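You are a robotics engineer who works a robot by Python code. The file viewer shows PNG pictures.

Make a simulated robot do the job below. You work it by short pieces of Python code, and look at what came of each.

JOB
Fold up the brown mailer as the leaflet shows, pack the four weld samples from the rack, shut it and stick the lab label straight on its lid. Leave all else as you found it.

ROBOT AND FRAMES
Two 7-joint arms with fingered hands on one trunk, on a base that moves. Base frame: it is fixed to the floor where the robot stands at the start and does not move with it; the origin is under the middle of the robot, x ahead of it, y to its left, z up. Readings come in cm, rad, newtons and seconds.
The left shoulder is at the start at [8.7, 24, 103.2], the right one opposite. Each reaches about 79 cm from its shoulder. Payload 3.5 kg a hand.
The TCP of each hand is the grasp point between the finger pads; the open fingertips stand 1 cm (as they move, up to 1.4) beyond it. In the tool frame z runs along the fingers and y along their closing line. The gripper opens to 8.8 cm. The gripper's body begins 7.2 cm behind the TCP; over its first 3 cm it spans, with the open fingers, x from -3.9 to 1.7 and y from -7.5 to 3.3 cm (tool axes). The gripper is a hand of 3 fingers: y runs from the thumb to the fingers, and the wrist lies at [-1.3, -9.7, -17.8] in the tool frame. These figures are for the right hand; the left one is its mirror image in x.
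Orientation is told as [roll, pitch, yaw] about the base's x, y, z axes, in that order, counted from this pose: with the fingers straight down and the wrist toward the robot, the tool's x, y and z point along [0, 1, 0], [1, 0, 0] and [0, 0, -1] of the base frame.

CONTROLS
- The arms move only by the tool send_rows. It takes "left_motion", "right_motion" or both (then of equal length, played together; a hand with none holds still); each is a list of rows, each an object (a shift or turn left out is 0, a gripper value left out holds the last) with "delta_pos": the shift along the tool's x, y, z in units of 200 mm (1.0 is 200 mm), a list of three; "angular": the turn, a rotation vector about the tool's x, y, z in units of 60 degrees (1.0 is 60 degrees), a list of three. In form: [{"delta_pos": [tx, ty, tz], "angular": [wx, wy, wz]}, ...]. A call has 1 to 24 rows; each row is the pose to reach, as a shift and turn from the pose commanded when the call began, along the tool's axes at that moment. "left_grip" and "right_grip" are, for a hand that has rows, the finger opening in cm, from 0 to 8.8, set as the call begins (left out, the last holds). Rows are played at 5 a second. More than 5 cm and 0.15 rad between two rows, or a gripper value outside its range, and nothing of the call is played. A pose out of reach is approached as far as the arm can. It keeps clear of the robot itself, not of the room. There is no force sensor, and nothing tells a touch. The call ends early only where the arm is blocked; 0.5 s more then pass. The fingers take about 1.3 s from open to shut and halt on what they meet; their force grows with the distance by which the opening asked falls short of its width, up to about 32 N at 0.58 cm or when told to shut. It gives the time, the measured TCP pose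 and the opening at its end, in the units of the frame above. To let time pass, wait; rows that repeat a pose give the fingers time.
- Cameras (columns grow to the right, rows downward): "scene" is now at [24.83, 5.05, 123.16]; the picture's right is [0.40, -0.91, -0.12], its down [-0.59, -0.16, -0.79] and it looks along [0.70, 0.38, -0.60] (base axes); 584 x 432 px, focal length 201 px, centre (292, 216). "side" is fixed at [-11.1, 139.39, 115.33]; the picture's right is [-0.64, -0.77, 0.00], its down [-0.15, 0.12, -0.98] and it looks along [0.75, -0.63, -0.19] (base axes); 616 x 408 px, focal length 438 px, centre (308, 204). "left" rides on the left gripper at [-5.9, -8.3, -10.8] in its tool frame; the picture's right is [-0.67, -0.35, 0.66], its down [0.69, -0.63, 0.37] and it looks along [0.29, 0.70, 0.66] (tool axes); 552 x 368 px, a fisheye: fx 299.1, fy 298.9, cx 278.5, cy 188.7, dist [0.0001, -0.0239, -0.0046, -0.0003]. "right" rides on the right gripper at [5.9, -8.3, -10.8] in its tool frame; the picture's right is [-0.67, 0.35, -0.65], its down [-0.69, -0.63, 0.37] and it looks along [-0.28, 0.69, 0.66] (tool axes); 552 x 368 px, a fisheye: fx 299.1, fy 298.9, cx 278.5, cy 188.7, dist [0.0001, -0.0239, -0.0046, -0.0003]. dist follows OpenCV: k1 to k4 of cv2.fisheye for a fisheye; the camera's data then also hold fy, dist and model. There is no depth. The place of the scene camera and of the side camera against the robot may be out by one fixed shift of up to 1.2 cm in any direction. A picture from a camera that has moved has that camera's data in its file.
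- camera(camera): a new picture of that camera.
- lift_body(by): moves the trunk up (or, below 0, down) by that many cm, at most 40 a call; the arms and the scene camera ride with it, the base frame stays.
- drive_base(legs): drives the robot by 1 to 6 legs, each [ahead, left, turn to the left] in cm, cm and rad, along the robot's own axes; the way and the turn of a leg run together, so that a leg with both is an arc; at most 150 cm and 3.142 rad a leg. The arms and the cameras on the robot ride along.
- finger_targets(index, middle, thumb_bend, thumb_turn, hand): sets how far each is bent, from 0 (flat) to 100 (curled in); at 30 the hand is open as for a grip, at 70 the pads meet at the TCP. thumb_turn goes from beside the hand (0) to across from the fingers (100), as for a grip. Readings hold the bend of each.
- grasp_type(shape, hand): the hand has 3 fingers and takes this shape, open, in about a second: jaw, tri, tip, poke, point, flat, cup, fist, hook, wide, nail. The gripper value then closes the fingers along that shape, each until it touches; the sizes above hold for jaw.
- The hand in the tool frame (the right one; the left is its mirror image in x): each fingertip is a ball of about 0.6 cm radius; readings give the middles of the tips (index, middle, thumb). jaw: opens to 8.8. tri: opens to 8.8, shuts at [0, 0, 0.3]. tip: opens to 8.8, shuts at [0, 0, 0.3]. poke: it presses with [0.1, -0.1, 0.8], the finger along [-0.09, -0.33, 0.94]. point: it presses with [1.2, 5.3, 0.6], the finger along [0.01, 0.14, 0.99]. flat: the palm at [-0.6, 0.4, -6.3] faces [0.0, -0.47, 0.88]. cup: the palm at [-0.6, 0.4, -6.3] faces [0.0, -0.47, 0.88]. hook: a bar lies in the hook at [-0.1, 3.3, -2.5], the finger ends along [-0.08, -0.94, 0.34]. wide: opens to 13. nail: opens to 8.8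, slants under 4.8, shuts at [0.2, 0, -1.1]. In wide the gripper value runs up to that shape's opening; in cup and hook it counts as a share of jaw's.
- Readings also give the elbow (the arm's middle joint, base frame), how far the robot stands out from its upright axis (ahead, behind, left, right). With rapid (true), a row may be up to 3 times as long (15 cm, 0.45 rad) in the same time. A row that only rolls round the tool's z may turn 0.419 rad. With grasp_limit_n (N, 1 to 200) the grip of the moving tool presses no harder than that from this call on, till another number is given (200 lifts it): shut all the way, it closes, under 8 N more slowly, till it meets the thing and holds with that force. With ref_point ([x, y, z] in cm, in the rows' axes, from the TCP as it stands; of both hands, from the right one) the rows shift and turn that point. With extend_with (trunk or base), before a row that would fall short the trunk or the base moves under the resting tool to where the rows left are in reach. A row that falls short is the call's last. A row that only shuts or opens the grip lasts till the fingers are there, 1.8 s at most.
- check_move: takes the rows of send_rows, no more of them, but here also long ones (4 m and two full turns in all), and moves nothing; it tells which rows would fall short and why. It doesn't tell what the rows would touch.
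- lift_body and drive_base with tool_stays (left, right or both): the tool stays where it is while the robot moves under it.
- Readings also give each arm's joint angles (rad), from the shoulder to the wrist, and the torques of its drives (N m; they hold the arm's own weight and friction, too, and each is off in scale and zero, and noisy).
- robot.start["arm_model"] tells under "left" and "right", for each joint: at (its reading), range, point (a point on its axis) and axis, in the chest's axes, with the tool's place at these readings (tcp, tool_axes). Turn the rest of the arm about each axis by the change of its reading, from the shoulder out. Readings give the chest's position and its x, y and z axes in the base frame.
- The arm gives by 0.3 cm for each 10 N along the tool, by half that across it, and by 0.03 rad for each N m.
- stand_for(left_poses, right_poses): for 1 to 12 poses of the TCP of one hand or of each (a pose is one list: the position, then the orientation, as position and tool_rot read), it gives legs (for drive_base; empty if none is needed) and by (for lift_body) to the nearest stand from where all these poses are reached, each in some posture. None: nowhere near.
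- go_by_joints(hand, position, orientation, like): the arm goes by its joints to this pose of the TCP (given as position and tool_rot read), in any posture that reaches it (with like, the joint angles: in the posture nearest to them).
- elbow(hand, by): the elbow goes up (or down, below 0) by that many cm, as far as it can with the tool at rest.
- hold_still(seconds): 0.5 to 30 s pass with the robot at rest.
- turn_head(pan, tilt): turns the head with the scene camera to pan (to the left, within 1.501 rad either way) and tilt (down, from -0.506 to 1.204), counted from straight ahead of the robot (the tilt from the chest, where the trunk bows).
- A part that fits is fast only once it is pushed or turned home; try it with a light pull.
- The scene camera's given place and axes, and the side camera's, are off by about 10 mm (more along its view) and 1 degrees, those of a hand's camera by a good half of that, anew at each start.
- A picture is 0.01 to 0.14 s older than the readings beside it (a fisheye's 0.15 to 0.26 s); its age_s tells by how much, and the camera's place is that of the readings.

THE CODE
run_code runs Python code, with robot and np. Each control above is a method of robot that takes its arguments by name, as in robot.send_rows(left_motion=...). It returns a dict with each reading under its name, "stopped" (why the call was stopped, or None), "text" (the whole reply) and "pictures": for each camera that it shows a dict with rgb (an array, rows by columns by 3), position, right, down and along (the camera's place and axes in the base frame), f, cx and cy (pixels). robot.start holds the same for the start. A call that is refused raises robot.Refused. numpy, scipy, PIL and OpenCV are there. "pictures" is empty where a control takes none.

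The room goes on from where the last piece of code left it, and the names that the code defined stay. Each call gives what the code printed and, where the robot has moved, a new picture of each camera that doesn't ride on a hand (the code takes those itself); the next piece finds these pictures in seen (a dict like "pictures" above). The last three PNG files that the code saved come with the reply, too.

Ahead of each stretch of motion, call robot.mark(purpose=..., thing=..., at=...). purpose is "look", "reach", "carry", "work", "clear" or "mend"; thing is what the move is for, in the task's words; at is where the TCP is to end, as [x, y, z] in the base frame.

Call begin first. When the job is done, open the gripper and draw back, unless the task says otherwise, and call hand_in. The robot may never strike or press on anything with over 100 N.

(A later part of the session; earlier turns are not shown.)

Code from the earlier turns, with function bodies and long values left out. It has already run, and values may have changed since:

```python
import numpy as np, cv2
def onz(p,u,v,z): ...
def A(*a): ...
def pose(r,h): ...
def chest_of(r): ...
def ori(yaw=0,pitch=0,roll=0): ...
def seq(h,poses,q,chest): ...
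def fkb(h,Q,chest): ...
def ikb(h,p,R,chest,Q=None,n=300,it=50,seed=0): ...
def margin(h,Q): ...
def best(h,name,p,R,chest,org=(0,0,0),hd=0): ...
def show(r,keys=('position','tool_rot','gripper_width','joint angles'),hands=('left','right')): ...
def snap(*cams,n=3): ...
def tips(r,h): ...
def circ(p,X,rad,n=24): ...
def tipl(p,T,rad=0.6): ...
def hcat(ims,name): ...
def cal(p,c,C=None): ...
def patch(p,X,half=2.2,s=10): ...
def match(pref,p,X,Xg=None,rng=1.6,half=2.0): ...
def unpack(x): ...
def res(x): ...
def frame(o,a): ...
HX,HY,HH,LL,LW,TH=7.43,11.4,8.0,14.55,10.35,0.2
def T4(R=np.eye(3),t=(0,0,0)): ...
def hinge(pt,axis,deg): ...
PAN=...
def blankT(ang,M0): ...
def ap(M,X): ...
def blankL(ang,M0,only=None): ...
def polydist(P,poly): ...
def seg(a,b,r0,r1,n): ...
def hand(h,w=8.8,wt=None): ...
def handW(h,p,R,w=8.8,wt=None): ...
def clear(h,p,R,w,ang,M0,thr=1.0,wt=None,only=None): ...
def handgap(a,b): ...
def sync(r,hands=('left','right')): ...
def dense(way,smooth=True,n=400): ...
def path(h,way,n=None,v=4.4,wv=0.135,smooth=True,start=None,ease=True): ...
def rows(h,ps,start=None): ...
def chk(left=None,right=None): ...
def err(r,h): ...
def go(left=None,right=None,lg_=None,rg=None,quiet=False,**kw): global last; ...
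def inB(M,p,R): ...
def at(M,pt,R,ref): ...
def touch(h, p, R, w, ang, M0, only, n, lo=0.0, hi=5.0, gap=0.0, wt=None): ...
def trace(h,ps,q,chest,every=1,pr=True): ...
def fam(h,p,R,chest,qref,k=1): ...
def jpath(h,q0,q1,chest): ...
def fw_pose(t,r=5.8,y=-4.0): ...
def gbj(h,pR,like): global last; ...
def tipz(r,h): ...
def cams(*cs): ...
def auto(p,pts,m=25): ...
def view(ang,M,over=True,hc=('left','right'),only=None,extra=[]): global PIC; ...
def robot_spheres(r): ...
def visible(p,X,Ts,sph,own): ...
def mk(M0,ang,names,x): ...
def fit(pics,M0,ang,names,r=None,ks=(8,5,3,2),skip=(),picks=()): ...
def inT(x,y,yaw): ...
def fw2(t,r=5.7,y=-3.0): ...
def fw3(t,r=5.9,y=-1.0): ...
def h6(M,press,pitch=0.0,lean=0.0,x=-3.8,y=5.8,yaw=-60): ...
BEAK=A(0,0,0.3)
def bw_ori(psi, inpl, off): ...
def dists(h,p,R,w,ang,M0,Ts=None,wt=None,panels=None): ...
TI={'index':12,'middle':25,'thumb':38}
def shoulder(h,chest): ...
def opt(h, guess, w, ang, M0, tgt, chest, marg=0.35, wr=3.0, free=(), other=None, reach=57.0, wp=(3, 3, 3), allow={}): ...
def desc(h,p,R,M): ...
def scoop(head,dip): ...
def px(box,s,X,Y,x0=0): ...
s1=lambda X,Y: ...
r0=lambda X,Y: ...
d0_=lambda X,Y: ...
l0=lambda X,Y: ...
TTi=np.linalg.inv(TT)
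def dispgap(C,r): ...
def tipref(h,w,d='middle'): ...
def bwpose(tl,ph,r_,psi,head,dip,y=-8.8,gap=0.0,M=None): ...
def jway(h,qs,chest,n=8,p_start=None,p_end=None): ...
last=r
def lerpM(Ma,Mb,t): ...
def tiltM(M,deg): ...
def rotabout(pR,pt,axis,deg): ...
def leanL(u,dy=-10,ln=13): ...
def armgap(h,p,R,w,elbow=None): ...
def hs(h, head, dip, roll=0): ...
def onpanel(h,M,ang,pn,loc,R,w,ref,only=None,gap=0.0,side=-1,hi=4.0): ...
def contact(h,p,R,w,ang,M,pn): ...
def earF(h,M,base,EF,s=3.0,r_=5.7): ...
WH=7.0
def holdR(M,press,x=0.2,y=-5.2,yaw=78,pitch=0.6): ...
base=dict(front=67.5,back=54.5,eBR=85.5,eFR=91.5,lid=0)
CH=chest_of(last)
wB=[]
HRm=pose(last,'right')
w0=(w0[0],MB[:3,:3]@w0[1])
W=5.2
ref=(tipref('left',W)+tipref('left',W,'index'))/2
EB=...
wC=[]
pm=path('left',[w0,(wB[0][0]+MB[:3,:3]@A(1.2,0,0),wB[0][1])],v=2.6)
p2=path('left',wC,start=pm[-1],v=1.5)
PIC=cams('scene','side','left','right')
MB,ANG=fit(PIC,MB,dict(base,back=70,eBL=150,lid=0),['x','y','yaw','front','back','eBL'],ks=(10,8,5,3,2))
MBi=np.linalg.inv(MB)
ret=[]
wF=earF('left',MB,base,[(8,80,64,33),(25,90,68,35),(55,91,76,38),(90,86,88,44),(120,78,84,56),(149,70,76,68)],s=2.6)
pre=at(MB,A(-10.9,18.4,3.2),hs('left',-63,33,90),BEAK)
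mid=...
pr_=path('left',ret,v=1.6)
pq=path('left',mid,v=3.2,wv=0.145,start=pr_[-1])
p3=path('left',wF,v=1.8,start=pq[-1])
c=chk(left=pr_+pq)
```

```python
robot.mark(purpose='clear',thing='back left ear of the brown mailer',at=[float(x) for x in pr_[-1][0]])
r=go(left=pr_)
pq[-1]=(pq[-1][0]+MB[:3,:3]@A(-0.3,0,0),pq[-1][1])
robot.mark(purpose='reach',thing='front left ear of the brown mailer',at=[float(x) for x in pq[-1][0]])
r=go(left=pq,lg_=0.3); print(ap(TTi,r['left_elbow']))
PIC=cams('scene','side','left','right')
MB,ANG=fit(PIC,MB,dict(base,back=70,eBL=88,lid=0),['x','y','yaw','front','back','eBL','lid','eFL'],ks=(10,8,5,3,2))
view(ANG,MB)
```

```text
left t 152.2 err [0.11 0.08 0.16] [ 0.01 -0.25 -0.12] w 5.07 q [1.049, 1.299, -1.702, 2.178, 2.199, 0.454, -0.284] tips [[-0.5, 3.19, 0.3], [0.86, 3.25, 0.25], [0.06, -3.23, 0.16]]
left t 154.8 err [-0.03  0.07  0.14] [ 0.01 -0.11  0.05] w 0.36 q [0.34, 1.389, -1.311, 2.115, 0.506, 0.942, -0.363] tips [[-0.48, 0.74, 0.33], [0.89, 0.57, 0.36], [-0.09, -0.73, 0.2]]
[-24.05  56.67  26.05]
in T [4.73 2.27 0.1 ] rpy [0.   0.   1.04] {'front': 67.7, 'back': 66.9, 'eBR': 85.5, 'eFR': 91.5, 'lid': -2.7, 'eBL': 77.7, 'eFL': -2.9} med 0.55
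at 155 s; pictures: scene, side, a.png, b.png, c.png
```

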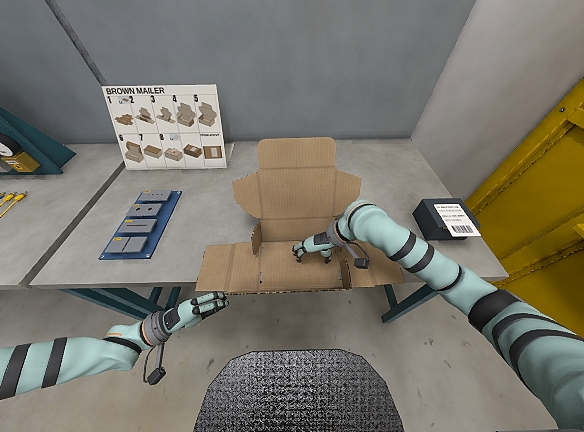

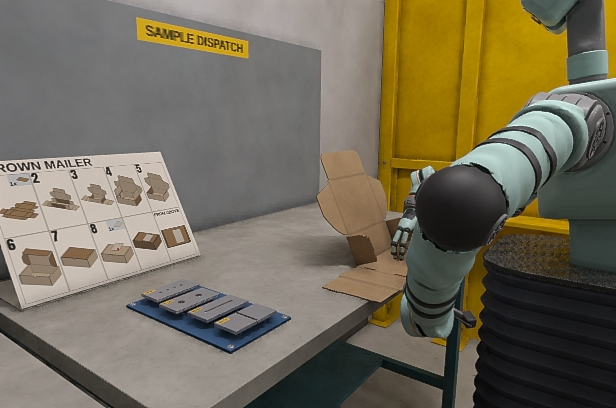

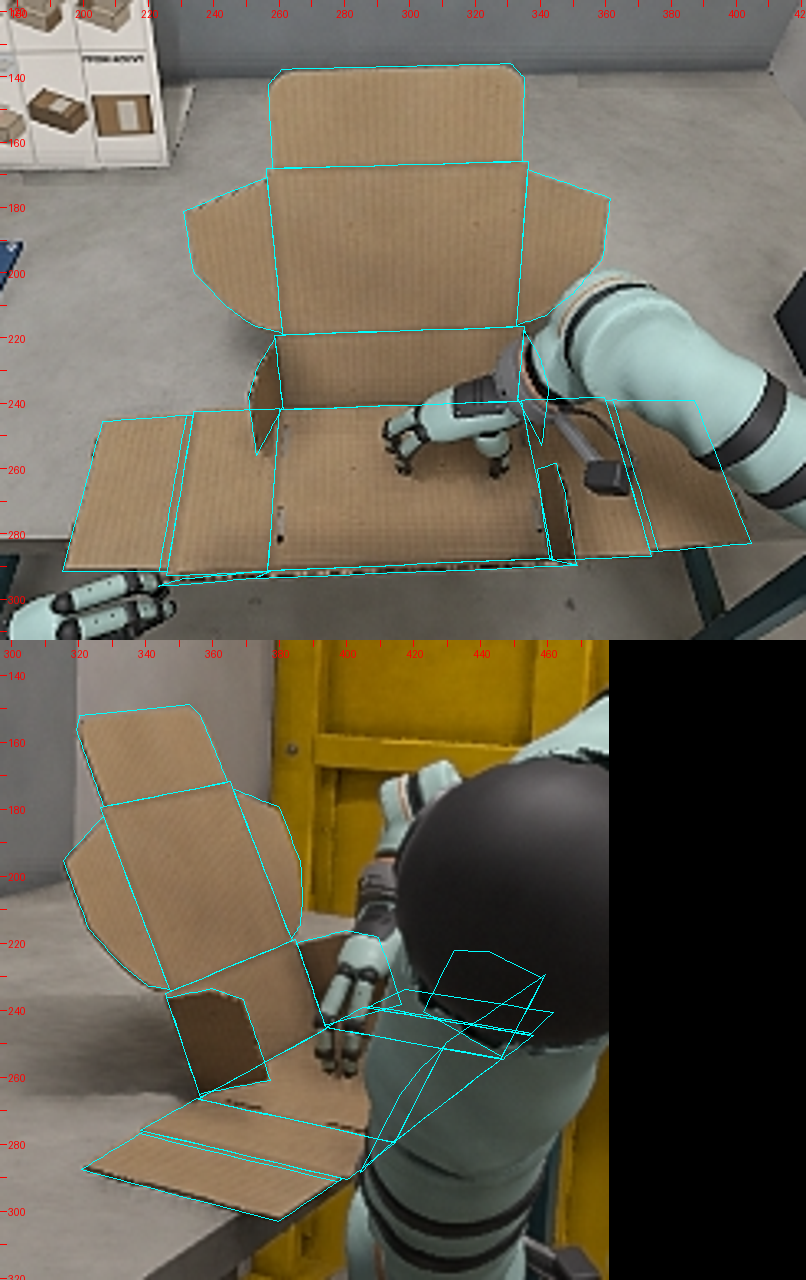

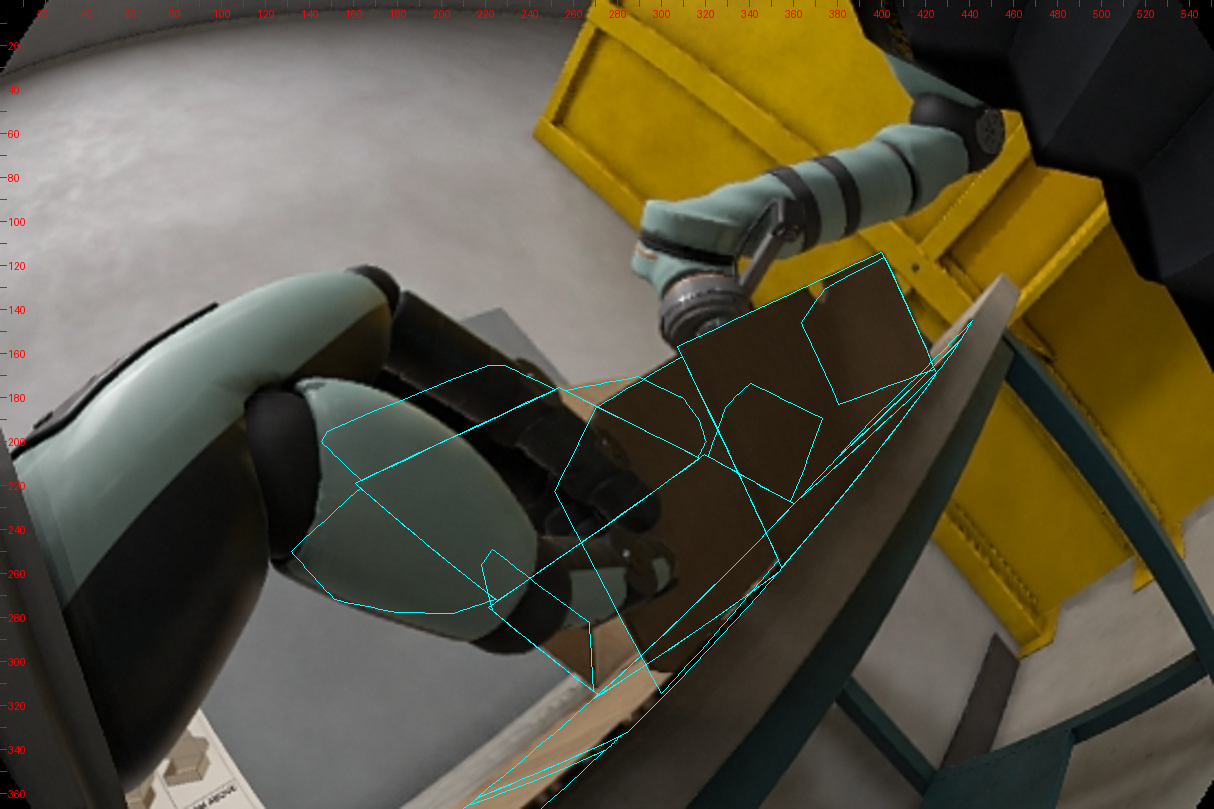

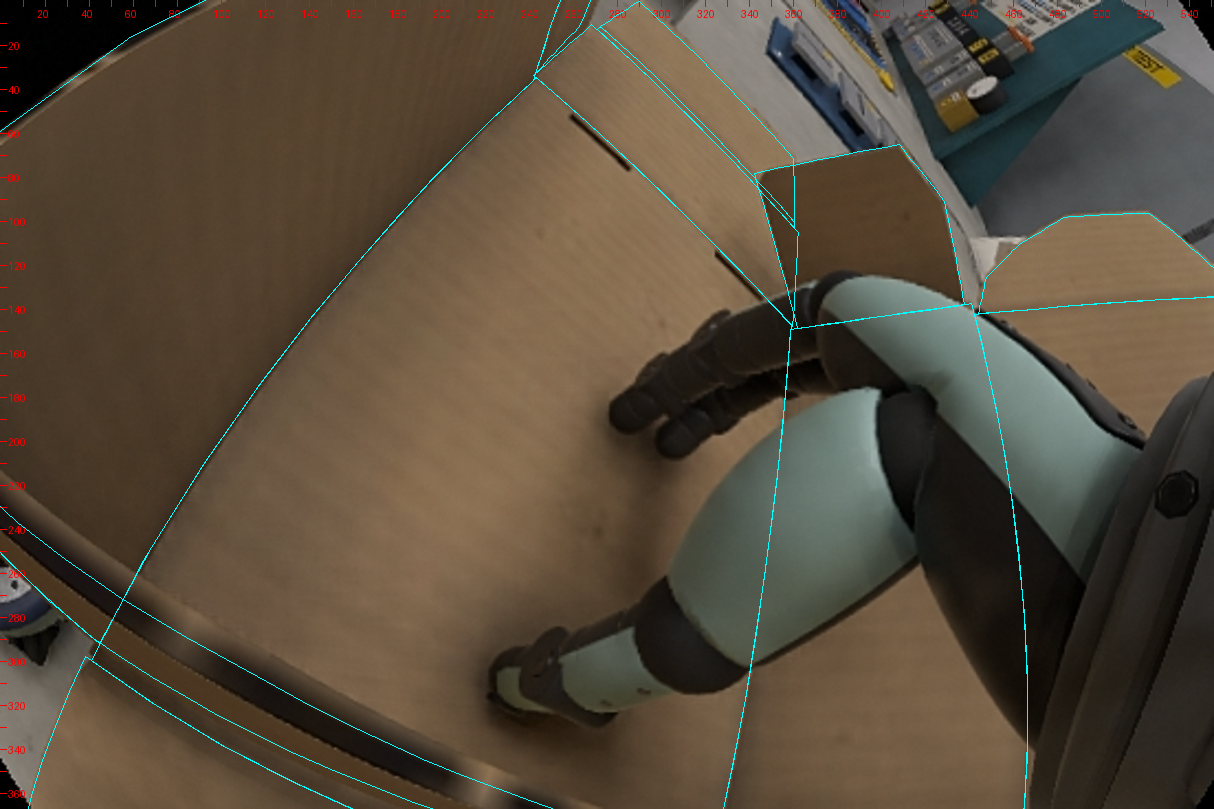

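```python
print([ap(TTi,onz(PIC['scene'],u,v,80.6)).round(1) for u,v in((150,258),(99,258),(181,191),(141,191))])
base.update(back=66,eBL=78,front=67.7)
wF=earF('left',MB,base,[(8,80,64,34),(25,90,68,36),(55,91,76,40),(90,86,87,46),(120,78,84,56),(150,70,76,68)],s=2.6)
p3=path('left',wF,v=1.8)
c=chk(left=p3)
if 'every row is in reach' in c['text']:
    robot.mark(purpose='work',thing='front left ear of the brown mailer',at=[float(x) for x in p3[-1][0]])
    r=go(left=p3); print(ap(TTi,r['left_elbow']))
    PIC=cams('scene','side','left','right')
    MB,ANG=fit(PIC,MB,dict(base,front=70,eFL=150),['x','y','yaw','front','back','eBL','eFL'],ks=(8,5,3,2))
    view(ANG,MB)
```

```text
[array([ 7.1, 45. ,  0.5]), array([ 7.4, 59.8,  0.5]), array([34.6, 45.1,  0.5]), array([35. , 60.1,  0.5])]
8 ('middle', array([-13.5,  18.1])) {'eFL': (-0.01, 'middle')} (16.8, 'middle', 'index') [-9.  17.2  2.6]
25 ('middle', array([-10.6,  17. ])) {'eFL': (-0.04, 'middle')} (15.7, 'middle', 'index') [-6.6 17.1  2.8]
55 ('middle', array([-10.6,  17.4])) {'eFL': (-0.04, 'middle')} (13.3, 'middle', 'index') [-3.6 15.7  2.7]
90 ('index', array([-10.6,  16.3])) {'eFL': (-0.02, 'index')} (9.8, 'middle', 'index') [-1.9 12.5  3.2]
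120 ('index', array([-10.5,  16.8])) {'eFL': (0.0, 'index')} (7.3, 'middle', 'index') [-2.5  9.6  4. ]
150 ('index', array([-10.4,  17.3])) {'eFL': (-0.02, 'index')} (5.8, 'middle', 'index') [-4.7  6.8  4.1]
every row is in reach
left fingertips at the last pose, as now bent (base frame): [[47.8, 54.9, 84.3], [49.0, 55.7, 84.3], [47.6, 56.4, 83.8]]
left t 157.7 err [0.13 0.05 0.2 ] [0.12 0.01 0.06] w 0.32 q [1.136, 1.145, -1.548, 2.243, 0.49, -0.248, 0.75] tips [[-0.44, 0.78, 0.33], [0.92, 0.67, 0.25], [-0.06, -0.8, 0.26]]
[-8.51 49.85 29.17]
in T [4.63 2.19 0.1 ] rpy [0.   0.   1.21] {'front': 71.9, 'back': 65.2, 'eBR': 85.5, 'eFR': 91.5, 'lid': 0.0, 'eBL': 77.0, 'eFL': 148.1} med 0.56
at 158 s; pictures: scene, side, a.png, b.png, c.png
```

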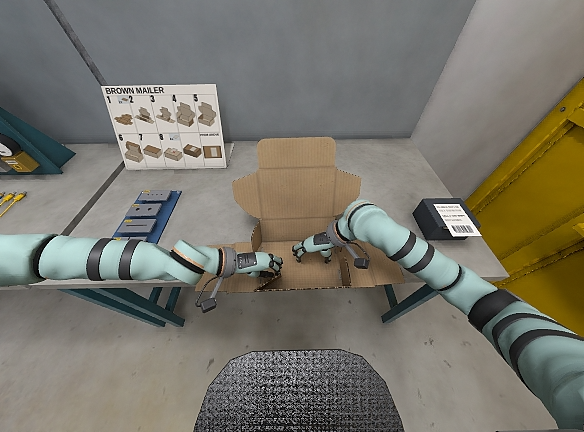

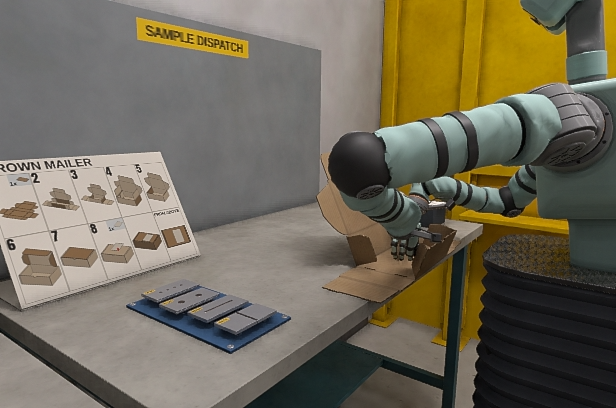

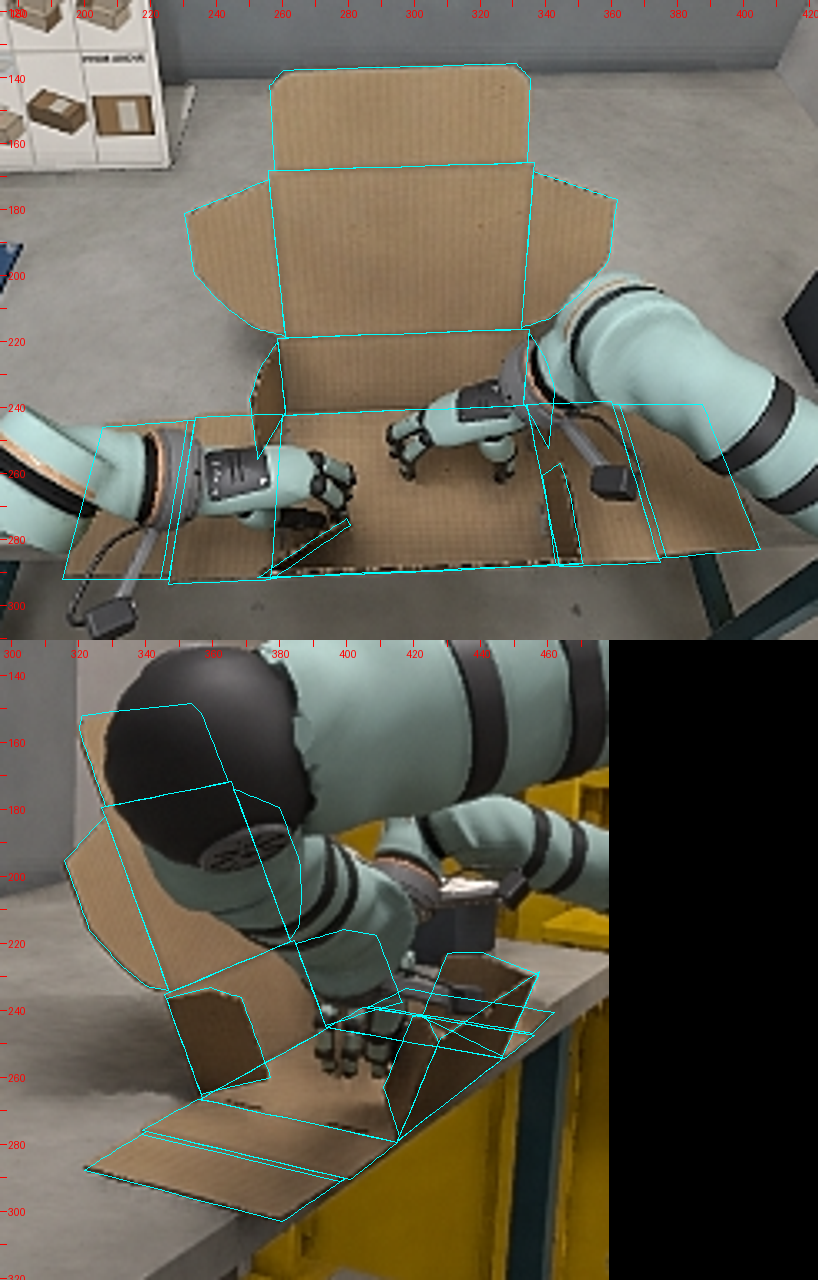

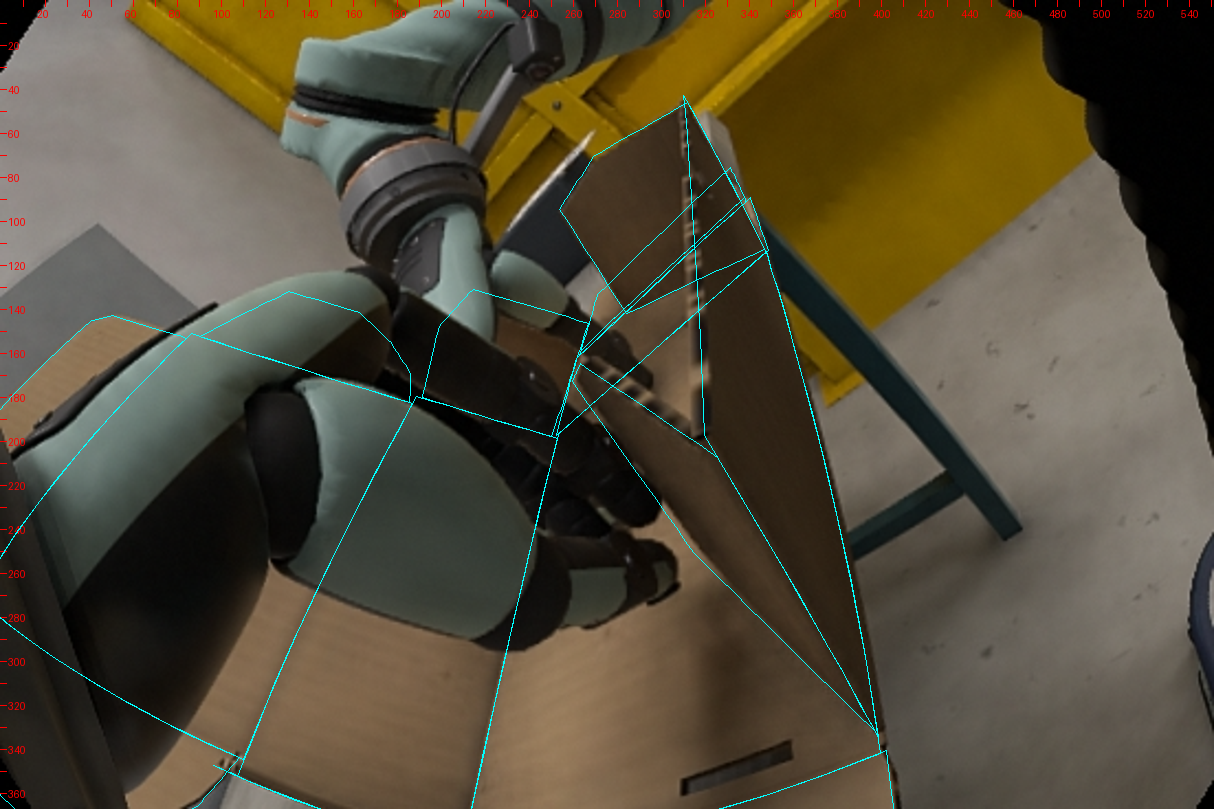

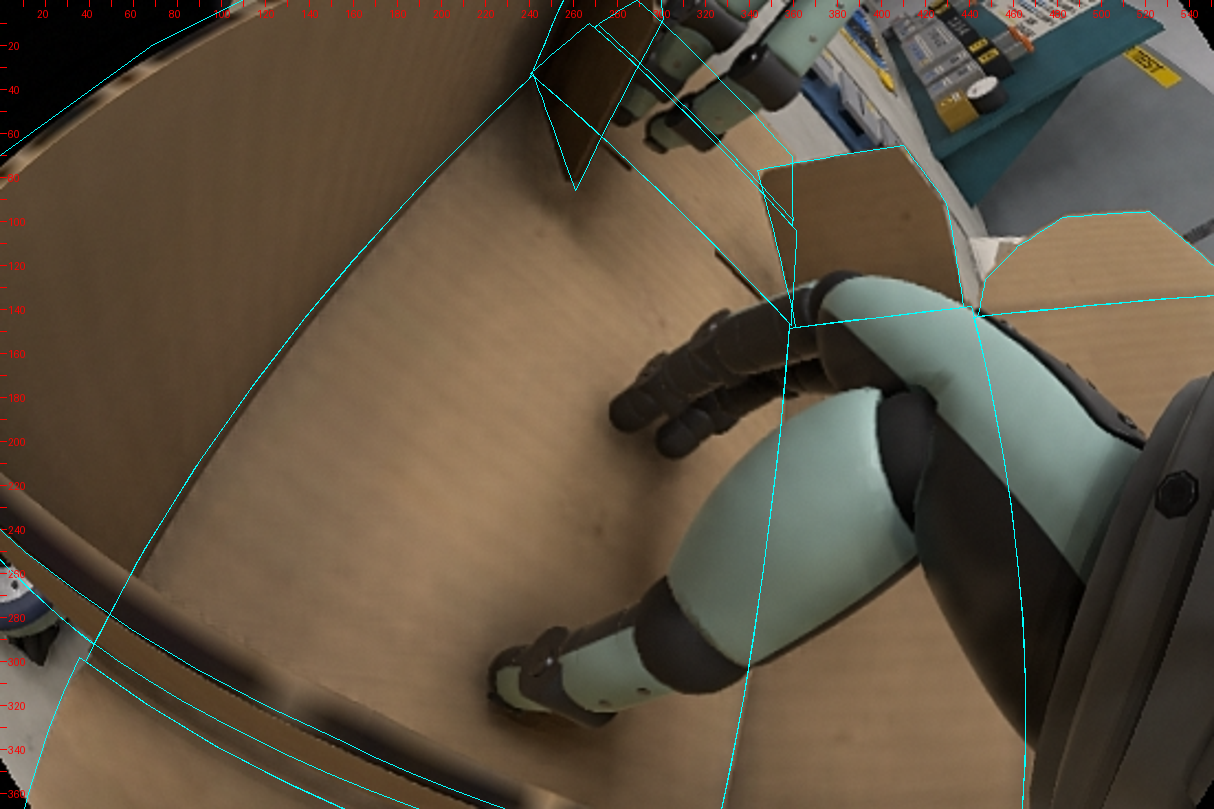

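```python
src='''
def hem(h,M,base,sg_,ph,d,w,hd,X,dmin=16,dip=None,gap=0.0,pr=True,other=None):
    # fingers on the outer face of the inner wall at d from its crease, thumb (if dip is None) on the outer wall
    S='L' if h=='left' else 'R'; s=1 if h=='left' else -1
    a=dict(base); a['s'+S]=sg_; a['b'+S]=ph/2; a['i'+S]=ph/2
    ref=(tipref(h,w)+tipref(h,w,'index'))/2
    def at_(dp):
        Ts=blankT(a,M); Rw=M[:3,:3]@hs(h,-s*hd,dp,90); p=ap(Ts['i'+S],[X,s*(20.05+d),0])-Rw@ref; n=-Ts['i'+S][:3,2]; t=2.5
        for _ in range(12):
            C,r,N=handW(h,p+n*t,Rw,w); k=(N=='index')|(N=='middle')
            t-=(polydist(ap(np.linalg.inv(Ts['i'+S]),C[k]),PAN['i'+S][3])-r[k]).min()-gap
        C,r,N=handW(h,p+n*t,Rw,w); L=ap(np.linalg.inv(Ts['s'+S]),C[TI['thumb']])
        return (p+n*t,Rw),-L[2]-0.7,s*L[1]-HY
    if dip is None:
        lo,hi=dmin,100
        if at_(lo)[1]>0: dip=lo
        else:
            for _ in range(14):
                mid=(lo+hi)/2
                if at_(mid)[1]>0: hi=mid
                else: lo=mid
            dip=hi
    P,g,zt=at_(dip)
    if pr:
        Mi=np.linalg.inv(M); s_=''
        if other is not None: s_=handgap((*P,w),other) if h=='left' else handgap(other,(*P,w))
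        print((sg_,ph,d,w),'dip %.0f thumb gap %.2f at %.1f'%(dip,g,zt),'tcp',ap(Mi,P[0]).round(1),clear(h,*P,w,a,M,0.7),s_)
    return P
'''
open('h13.py','w').write(src); exec(src)
MBi=np.linalg.inv(MB); base=dict(front=80,back=77,eBR=85.5,eFR=91,eBL=85,eFL=87,lid=-2); HRm=(*pose(last,'right'),WH)
W=6.2
LIFT=[(0,0,4.4,50,-5.6,22),(16,12,4.8,50,-5.6,20),(39,20,5.2,54,-5.6,20),(60,27,5.4,64,-5.2,20),(76,32,5.4,74,-4.4,21)]
wl=[hem('left',MB,base,s_,ph,d,W,hd,X,dip=dp,other=HRm) for s_,ph,d,hd,X,dp in LIFT]
ROLL=[(87,42,5.4,W,78,-3.8),(87,62,5.4,W,80,-3.5),(87,90,5.4,W,80,-3.3),(86,105,5.4,W,80,-3.2),(87,132,5.0,4.6,82,-3.2),(88,156,4.6,2.6,84,-3.2)]
wr_=[hem('left',MB,base,s_,ph,d,w,hd,X,other=HRm) for s_,ph,d,w,hd,X in ROLL]
for ph in (60,90,120,150): print(ph,clear('right',*HRm,dict(base,sL=88,bL=ph/2,iL=ph/2),MB,4,only=['iL']))
```

```text
(0, 0, 4.4, 6.2) dip 22 thumb gap 8.99 at 15.2 tcp [-7.  25.8 -6.1] {'iL': (-0.0, 'middle'), 'table': (0.34, 'middle')} (23.7, 'index', 'index')
(16, 12, 4.8, 6.2) dip 20 thumb gap 6.30 at 13.5 tcp [-6.9 25.6  0.7] {'iL': (0.0, 'middle')} (23.5, 'index', 'middle')
(39, 20, 5.2, 6.2) dip 20 thumb gap 5.00 at 11.1 tcp [-6.8 22.9  6.2] {'iL': (-0.0, 'index')} (21.5, 'index', 'middle')
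(60, 27, 5.4, 6.2) dip 20 thumb gap 2.99 at 9.0 tcp [-6.1 18.3  9.6] {'iL': (0.0, 'index')} (18.1, 'index', 'index')
(76, 32, 5.4, 6.2) dip 21 thumb gap 1.15 at 7.6 tcp [-5.1 14.1 10.6] {'iL': (0.0, 'index')} (14.2, 'middle', 'palm')
(87, 42, 5.4, 6.2) dip 30 thumb gap 0.00 at 6.9 tcp [-4.5 11.  10.4] {'eFL': (0.51, 'thumb'), 'sL': (0.0, 'thumb'), 'bL': (0.57, 'thumb'), 'iL': (-0.0, 'index')} (10.6, 'middle', 'palm')
(87, 62, 5.4, 6.2) dip 45 thumb gap 0.00 at 6.8 tcp [-4.2 10.1  9.7] {'eFL': (0.5, 'thumb'), 'sL': (0.0, 'thumb'), 'bL': (0.53, 'thumb'), 'iL': (0.0, 'index')} (8.6, 'middle', 'palm')
(87, 90, 5.4, 6.2) dip 60 thumb gap 0.00 at 6.0 tcp [-4.1  9.4  8.1] {'eFL': (0.46, 'thumb'), 'sL': (0.0, 'thumb'), 'bL': (0.59, 'thumb'), 'iL': (0.0, 'middle')} (6.7, 'middle', 'index')
(86, 105, 5.4, 6.2) dip 60 thumb gap 0.00 at 4.6 tcp [-4.   9.4  6.8] {'eFL': (0.48, 'thumb'), 'sL': (0.0, 'thumb'), 'iL': (0.0, 'middle')} (6.3, 'middle', 'index')
(87, 132, 5.0, 4.6) dip 69 thumb gap 0.00 at 3.8 tcp [-3.8  9.7  5.3] {'eFL': (0.34, 'thumb'), 'sL': (0.0, 'thumb'), 'iL': (0.0, 'middle')} (6.6, 'middle', 'index')
(88, 156, 4.6, 2.6) dip 100 thumb gap -0.17 at 5.1 tcp [-3.6 10.1  5.3] {'eFL': (0.12, 'thumb'), 'sL': (-0.23, 'thumb'), 'bL': (-0.16, 'thumb'), 'iL': (-0.0, 'middle')} (6.2, 'middle', 'index')
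60 {}
90 {'iL': (3.79, 'middle')}
120 {'iL': (2.92, 'middle')}
150 {}
at 158 s; pictures: none, as the robot has not moved
```

```python
cur=dict(front=71,back=65,eBR=85.5,eFR=91,eBL=77,eFL=86,lid=0)
rel=[]
for e,f,hd,dp,gp in[(120,73,80,64,0),(95,73,83,60,0),(80,72,85,57,0.6)]:
    rel.append(onpanel('left',MB,dict(cur,front=f,eFL=e),'eFL',(-HX-2.8,16.7),hs('left',-hd,dp,90),0.3,BEAK,gap=gp))
fl=[onpanel('left',MB,dict(cur,back=b,lid=l),'dL',(20.0,14.4),hs('left',-hd,dp,90),0.3,BEAK,gap=gp) for b,l,hd,dp,gp in[(65,0,96,40,0.7),(78,1,94,41,0),(90,3,91,42,0)]]
sh=lambda P,d:(P[0]+MB[:3,:3]@A(*d),P[1])
up=[at(MB,A(3.5,18.8,7.8),hs('left',-89,49,90),BEAK),at(MB,A(10.5,19.6,10.2),hs('left',-94,42,90),BEAK),sh(fl[0],(0,3.4,0))]
fw=[onpanel('left',MB,dict(cur,front=f),'front',(-HX-6.2,9.4),hs('left',-hd,dp,90),0.3,BEAK,gap=gp) for f,hd,dp,gp in[(70,62,32,0.6),(90,60,30,0)]]
tr_=[sh(fl[-1],(0.6,3.6,-0.6)),at(MB,A(1.0,18.5,10.0),hs('left',-80,39,90),BEAK),at(MB,A(-8.5,16,8.3),hs('left',-69,35,90),BEAK),at(MB,A(-11.6,12.2,6.6),hs('left',-64,33,90),BEAK)]
q1=path('left',rel,v=2.0); q2=path('left',up+fl,v=3.4,start=q1[-1],ease=False); q3=path('left',tr_+fw,v=3.4,start=q2[-1])
for nm,q,a in(('q1',q1,cur),('q2',q2,cur),('q3',q3,dict(cur,back=80))):
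    print(nm,len(q))
    for p,R in q: print('  ',ap(MBi,p).round(1),clear('left',p,R,0.3,a,MB,0.8),'reach %.0f'%np.linalg.norm(p+R@A(1.3,-9.7,-17.8)-shoulder('left',CH)))
qs=trace('left',q1+q2+q3,np.array(last['left_joint angles']),CH,every=3)
c=chk(left=(q1+q2+q3)[:24])
```

```text
q1 6
   [-4.   7.5  4.2] {'eFL': (-1.04, 'thumb')} reach 33
   [-3.2  8.9  4.5] {'eFL': (-0.76, 'thumb')} reach 35
   [-2.8 10.4  4.6] {'eFL': (-0.66, 'thumb')} reach 36
   [-2.8 12.   4.6] {'eFL': (-0.63, 'index')} reach 37
   [-3.1 13.6  4.6] {'eFL': (0.55, 'middle')} reach 37
   [-3.4 14.3  4.5] {} reach 37
q2 11
   [-1.3 16.3  5.8] {} reach 40
   [ 1.2 18.   7. ] {} reach 42
   [ 3.9 19.1  8.2] {} reach 46
   [ 6.7 19.8  9.5] {} reach 49
   [ 9.8 20.  10.3] {} reach 52
   [12.8 19.2 10.3] {} reach 56
   [15.9 18.2  9.9] {} reach 59
   [16.5 15.5  9.9] {'dL': (0.74, 'index')} reach 59
   [14.4 14.5 11. ] {'dL': (-0.73, 'index')} reach 56
   [11.5 14.6 12.3] {'dL': (0.18, 'middle')} reach 52
   [ 8.4 14.6 12.8] {} reach 48
q3 12
   [ 8.7 16.1 12.7] {'dL': (-0.57, 'middle')} reach 49
   [ 8.2 18.3 11.8] {'dL': (0.35, 'middle')} reach 49
   [ 5.2 18.6 11.1] {} reach 46
   [ 2.1 18.7 10.4] {} reach 42
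   [-0.9 18.6  9.8] {} reach 39
   [-4.  18.1  9.4] {} reach 36
   [-6.9 17.2  8.9] {} reach 33
   [-9.4 15.5  8.2] {} reach 31
   [-11.3  13.3   7.2] {} reach 30
   [-12.1  10.7   5.7] {'front': (0.46, 'middle'), 'eFL': (0.56, 'middle')} reach 31
   [-10.6   9.4   5.6] {'front': (-0.63, 'middle'), 'eFL': (0.33, 'middle')} reach 32
   [-9.2  9.6  6.4] {'front': (-0.67, 'thumb'), 'eFL': (-0.08, 'thumb')} reach 32
    0 e 0.0 0.00 [ 1.15  1.16 -1.58  2.21  0.49 -0.16  0.69] m 0.31 elb [-9. 50. 30.] wr [-2. 25. 17.]
    3 e 0.0 0.00 [ 1.23  1.27 -1.73  2.08  0.28  0.32  0.6 ] m 0.44 elb [-10.  52.  33.] wr [ 0. 31. 15.]
    6 e 0.0 0.00 [ 1.13  1.35 -1.62  1.94 -0.    0.67  0.66] m 0.57 elb [-13.  53.  33.] wr [ 3. 37. 15.]
    9 e 0.0 0.00 [ 1.11  1.22 -1.45  1.49 -0.25  1.23  0.68] m 1.02 elb [-10.  51.  30.] wr [12. 42. 15.]
    12 e 0.0 0.00 [ 1.19  0.81 -1.36  0.76 -0.52  1.76  0.6 ] m 0.73 elb [-3. 42. 26.] wr [23. 40. 14.]
    15 e 0.0 0.00 [ 1.09  1.01 -1.23  1.3  -0.42  1.29  0.86] m 1.22 elb [-7. 47. 27.] wr [18. 37. 17.]
    18 e 0.0 0.00 [ 0.96  1.17 -1.15  1.49 -0.38  1.2   0.85] m 1.02 elb [-11.  51.  28.] wr [13. 40. 17.]
    21 e 0.0 0.00 [ 0.51  1.36 -0.95  1.95 -0.06  0.82  0.64] m 0.56 elb [-20.  56.  27.] wr [-0. 40. 13.]
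    24 e 0.0 0.00 [ 0.05  1.28 -0.75  2.23  0.17  0.57  0.27] m 0.28 elb [-28.  56.  23.] wr [-12.  37.  10.]
    27 e 0.0 0.00 [-0.05  0.95 -0.77  2.22  0.17  0.38  0.11] m 0.29 elb [-32.  51.  15.] wr [-15.  29.   6.]
    28 e 0.0 0.00 [-0.02  0.95 -0.75  2.21  0.19  0.37  0.13] m 0.30 elb [-31.  51.  15.] wr [-14.  30.   7.]
every row is in reach
left fingertips at the last pose, as now bent (base frame): [[43.0, 64.2, 89.6], [44.1, 65.1, 89.5], [42.9, 65.3, 88.3]]
at 158 s; pictures: scene, side
```

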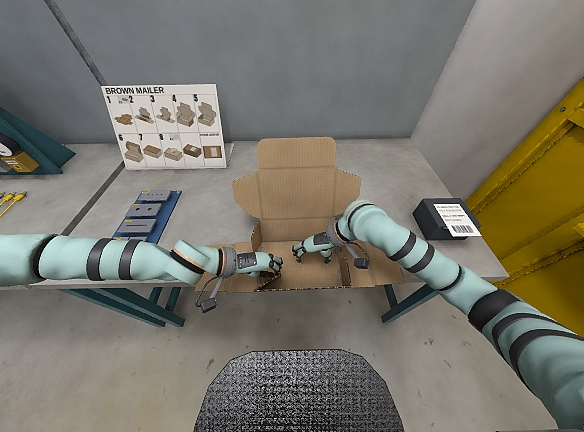

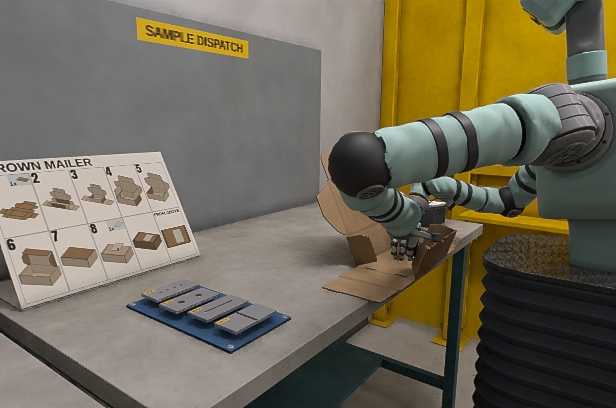

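```python
fl=[onpanel('left',MB,dict(cur,back=b,lid=l),'dL',(18.7,13.1),hs('left',-hd,dp,90),0.3,BEAK,gap=gp) for b,l,hd,dp,gp in[(65,0,92,34,0.7),(78,1,91,36,0),(89,3,90,38,0)]]
up=[at(MB,A(3.5,18.0,7.4),hs('left',-88,47,90),BEAK),at(MB,A(10.0,18.6,9.0),hs('left',-91,38,90),BEAK),sh(fl[0],(-0.3,3.4,0))]
fw=[onpanel('left',MB,dict(cur,front=f),'front',(-HX-6.2,9.7),hs('left',-hd,dp,90),0.3,BEAK,gap=gp) for f,hd,dp,gp in[(70,70,36,0.6),(90,68,34,0)]]
tr_=[sh(fl[-1],(0.4,3.6,-0.6)),at(MB,A(1.0,17.6,9.6),hs('left',-83,39,90),BEAK),at(MB,A(-8.5,15.8,8.3),hs('left',-75,38,90),BEAK),at(MB,A(-11.6,12.6,6.6),hs('left',-71,37,90),BEAK)]
q2=path('left',up+fl,v=3.3,start=q1[-1],ease=False); q3=path('left',tr_+fw,v=3.3,start=q2[-1])
for nm,q,a in(('q2',q2,cur),('q3',q3,dict(cur,back=80))):
    print(nm,len(q))
    for p,R in q: print('  ',ap(MBi,p).round(1),clear('left',p,R,0.3,a,MB,0.8),'reach %.0f'%np.linalg.norm(p+R@A(1.3,-9.7,-17.8)-shoulder('left',CH)),'cam',ap(TTi,p+R@A(-6.2,-8.9,-11.4)).round(0))
c=chk(left=q1+q2)
if 'every row is in reach' in c['text']:
    robot.mark(purpose='work',thing='back wall of the brown mailer (stand it upright again)',at=[float(x) for x in q2[-1][0]])
    r=go(left=q1+q2); print(ap(TTi,r['left_elbow']))
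    PIC=cams('scene','side','left','right')
    MB,ANG=fit(PIC,MB,dict(cur,back=88,lid=2),['x','y','yaw','front','back','lid','eBL','eFL','dL'],ks=(6,4,3,2))
    view(ANG,MB)
```

```text
q2 10
   [-1.  16.1  5.8] {} reach 40 cam [-4. 32. 10.]
   [ 1.6 17.6  7. ] {} reach 43 cam [-1. 33. 10.]
   [ 4.6 18.5  8. ] {} reach 46 cam [ 2. 35. 10.]
   [ 7.6 19.   8.9] {} reach 50 cam [ 5. 36. 10.]
   [10.8 18.6  9.2] {} reach 54 cam [ 9. 35.  9.]
   [13.8 17.6  8.9] {'dL': (0.55, 'index')} reach 57 cam [12. 35.  8.]
   [15.9 15.5  8.7] {'dL': (0.8, 'index')} reach 58 cam [14. 33.  8.]
   [14.9 13.1  9.2] {'dL': (-0.88, 'index')} reach 57 cam [13. 30.  8.]
   [12.1 13.3 10.8] {'dL': (-0.7, 'thumb')} reach 53 cam [10. 30. 10.]
   [ 9.  13.3 11.5] {} reach 49 cam [ 7. 30. 12.]
q3 12
   [ 9.3 14.8 11.3] {'dL': (-0.75, 'middle')} reach 50 cam [ 7. 32. 11.]
   [ 8.5 17.1 10.7] {'dL': (-0.4, 'middle')} reach 50 cam [ 6. 34. 11.]
   [ 5.4 17.5 10.3] {} reach 47 cam [ 2. 34. 11.]
   [ 2.4 17.8 10. ] {} reach 43 cam [-1. 34. 10.]
   [-0.7 17.8  9.6] {} reach 40 cam [-5. 33. 10.]
   [-3.8 17.5  9.3] {} reach 37 cam [-9. 32. 10.]
   [-6.8 16.8  8.9] {} reach 34 cam [-12.  31.   9.]
   [-9.5 15.4  8.2] {} reach 32 cam [-15.  29.   8.]
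   [-11.5  13.4   7.1] {} reach 31 cam [-18.  27.   7.]
   [-12.2  10.8   5.5] {'front': (0.49, 'middle'), 'eFL': (0.58, 'middle')} reach 31 cam [-19.  24.   5.]
   [-10.5   9.8   5.7] {'front': (-0.63, 'middle'), 'eFL': (0.29, 'middle')} reach 32 cam [-17.  23.   5.]
   [-9.2  9.9  6.4] {'front': (-0.63, 'thumb'), 'eFL': (-0.35, 'thumb')} reach 32 cam [-16.  23.   5.]
every row is in reach
left fingertips at the last pose, as now bent (base frame): [[59.1, 64.5, 92.1], [60.4, 65.0, 92.1], [59.3, 65.7, 90.9]]
left t 161.9 err [-0.05 -0.01 -0.04] [-0.19 -0.05  0.01] w 0.24 q [1.311, 1.093, -1.7, 1.478, 0.108, 1.192, 0.494] tips [[-0.45, 0.78, 0.43], [0.92, 0.67, 0.25], [-0.06, -0.8, 0.26]]
[-5.5  48.05 31.86]
in T [4.73 2.32 0.1 ] rpy [0.   0.   0.98] {'front': 70.9, 'back': 92.4, 'eBR': 85.5, 'eFR': 91.0, 'eBL': 78.4, 'eFL': 77.2, 'lid': -1.9, 'dL': 0.9} med 0.54
at 162 s; pictures: scene, side, a.png, b.png, c.png
```

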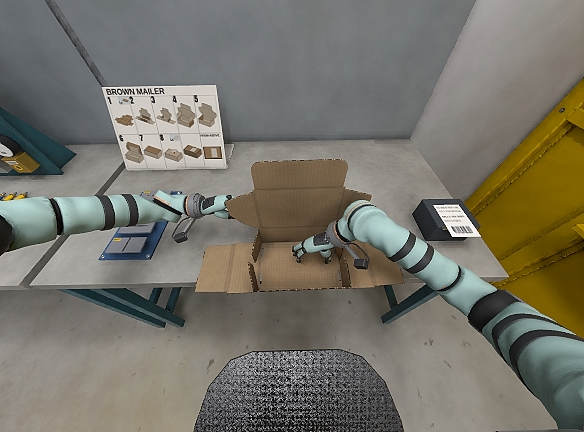

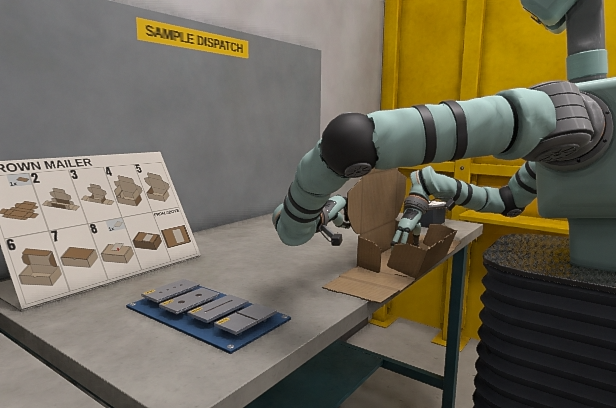

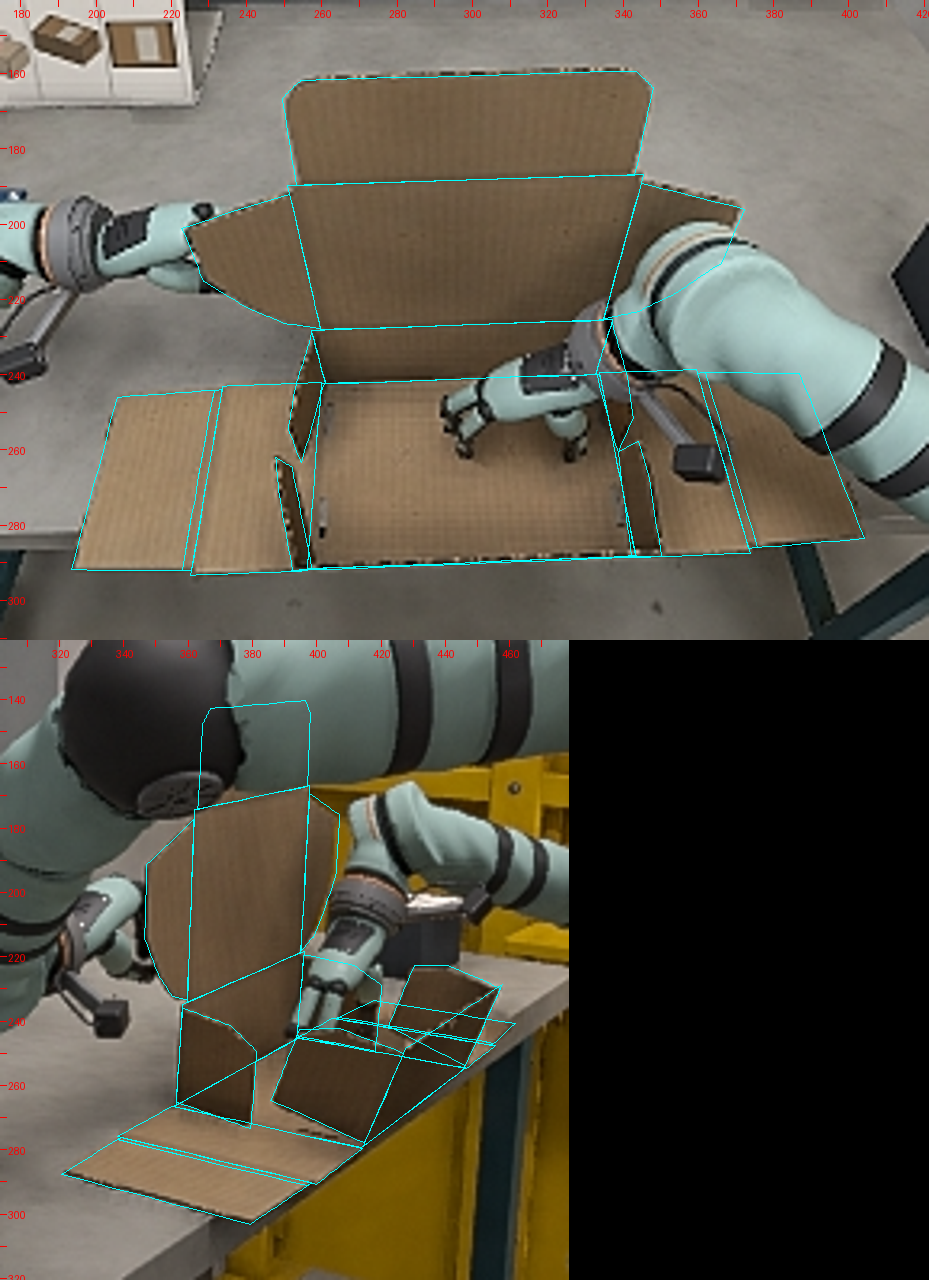

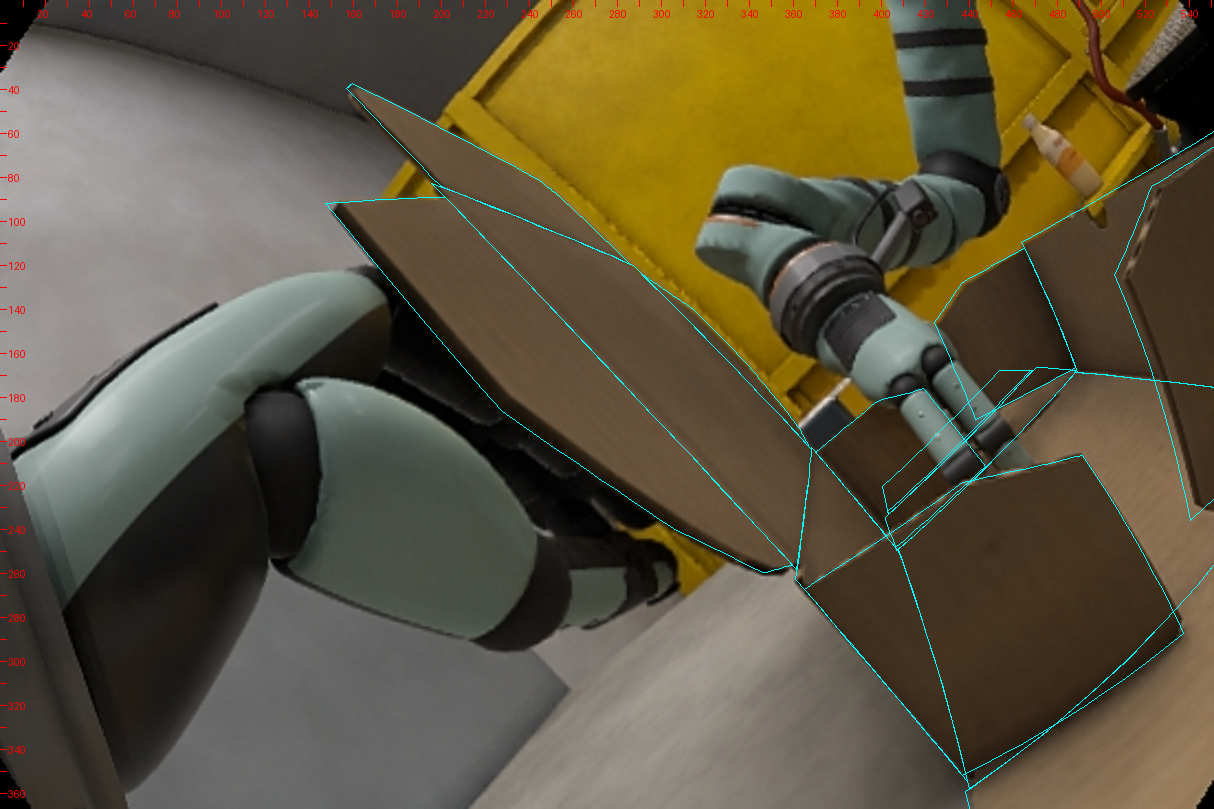

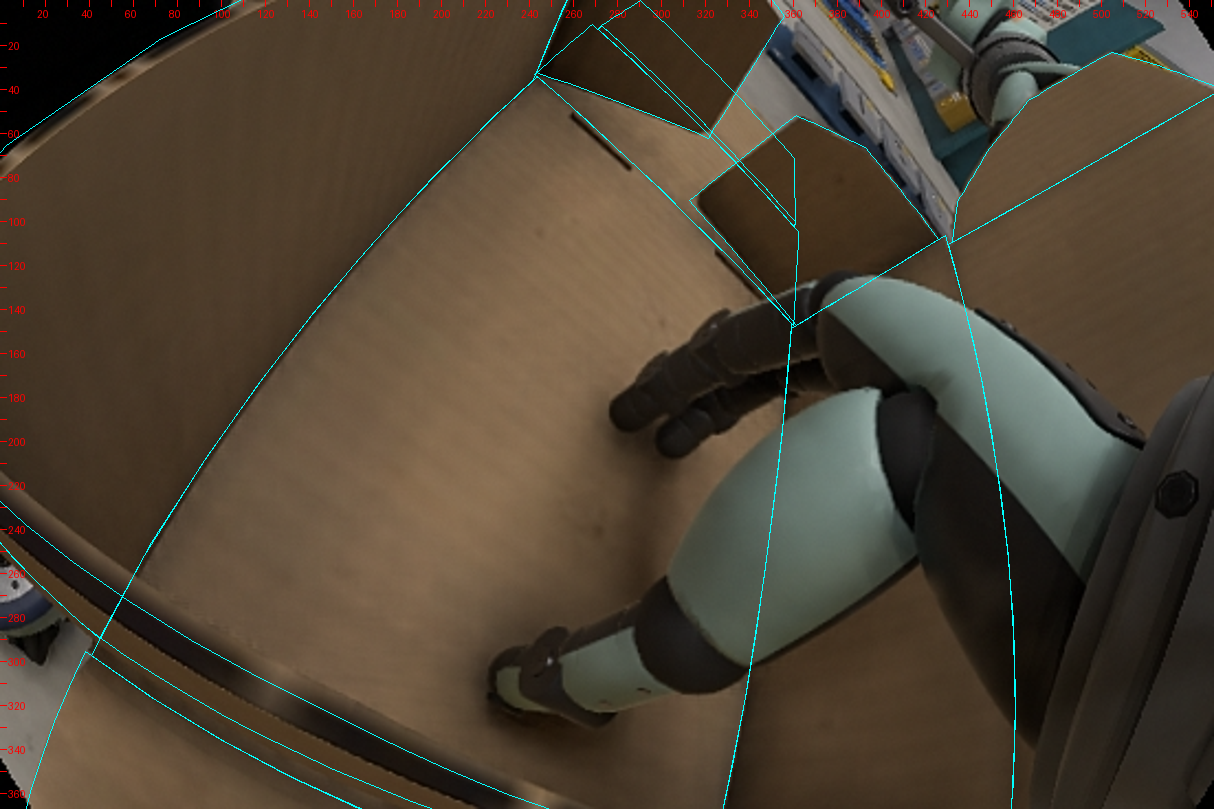

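```python
r=robot.hold_still(seconds=5)
cur.update(eFL=77,eBL=78,front=71)
fw=[onpanel('left',MB,dict(cur,front=f),'front',(-HX-6.2,9.7),hs('left',-hd,dp,90),0.3,BEAK,gap=gp) for f,hd,dp,gp in[(70,73,39,0.6),(91,71,37,0)]]
tr_[2]=at(MB,A(-8.5,15.8,8.3),hs('left',-77,40,90),BEAK); tr_[3]=at(MB,A(-11.6,12.6,6.6),hs('left',-74,39,90),BEAK)
q3=path('left',tr_+fw,v=3.3)
print([(clear('left',p,R,0.3,dict(cur,back=80),MB,0.6),ap(TTi,p+R@A(-6.2,-8.9,-11.4)).round(0)) for p,R in q3[-6:]])
c=chk(left=q3)
if 'every row is in reach' in c['text']:
    robot.mark(purpose='work',thing='front wall of the brown mailer (stand it upright again)',at=[float(x) for x in q3[-1][0]])
    r=go(left=q3); print(ap(TTi,r['left_elbow']))
    PIC=cams('scene','side','left','right')
    MB,ANG=fit(PIC,MB,dict(cur,back=80,lid=-2,front=89),['x','y','yaw','front','back','lid','eBL','eFL'],ks=(6,4,3,2))
    view(ANG,MB)
```

```text
[({}, array([-12.,  32.,  10.])), ({}, array([-15.,  30.,   9.])), ({}, array([-17.,  27.,   7.])), ({'front': (0.48, 'middle')}, array([-18.,  25.,   6.])), ({'front': (-0.52, 'middle'), 'eFL': (0.5, 'middle')}, array([-17.,  23.,   6.])), ({'front': (-0.72, 'thumb'), 'eFL': (-0.44, 'thumb')}, array([-15.,  24.,   6.]))]
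every row is in reach
left fingertips at the last pose, as now bent (base frame): [[42.9, 56.9, 87.0], [44.0, 57.7, 87.0], [42.7, 58.0, 85.8]]
left t 169.9 err [ 0.04 -0.01  0.12] [-0.08  0.03  0.05] w 0.25 q [0.714, 1.276, -1.491, 2.231, 0.84, 0.618, -0.393] tips [[-0.45, 0.78, 0.43], [0.92, 0.67, 0.25], [-0.06, -0.8, 0.26]]
[-16.88  54.19  25.79]
in T [4.73 2.26 0.1 ] rpy [0.  0.  1.1] {'front': 91.9, 'back': 76.6, 'eBR': 85.5, 'eFR': 91.0, 'eBL': 78.1, 'eFL': 76.0, 'lid': -0.2} med 0.43
at 170 s; pictures: scene, side, a.png, b.png, c.png
```

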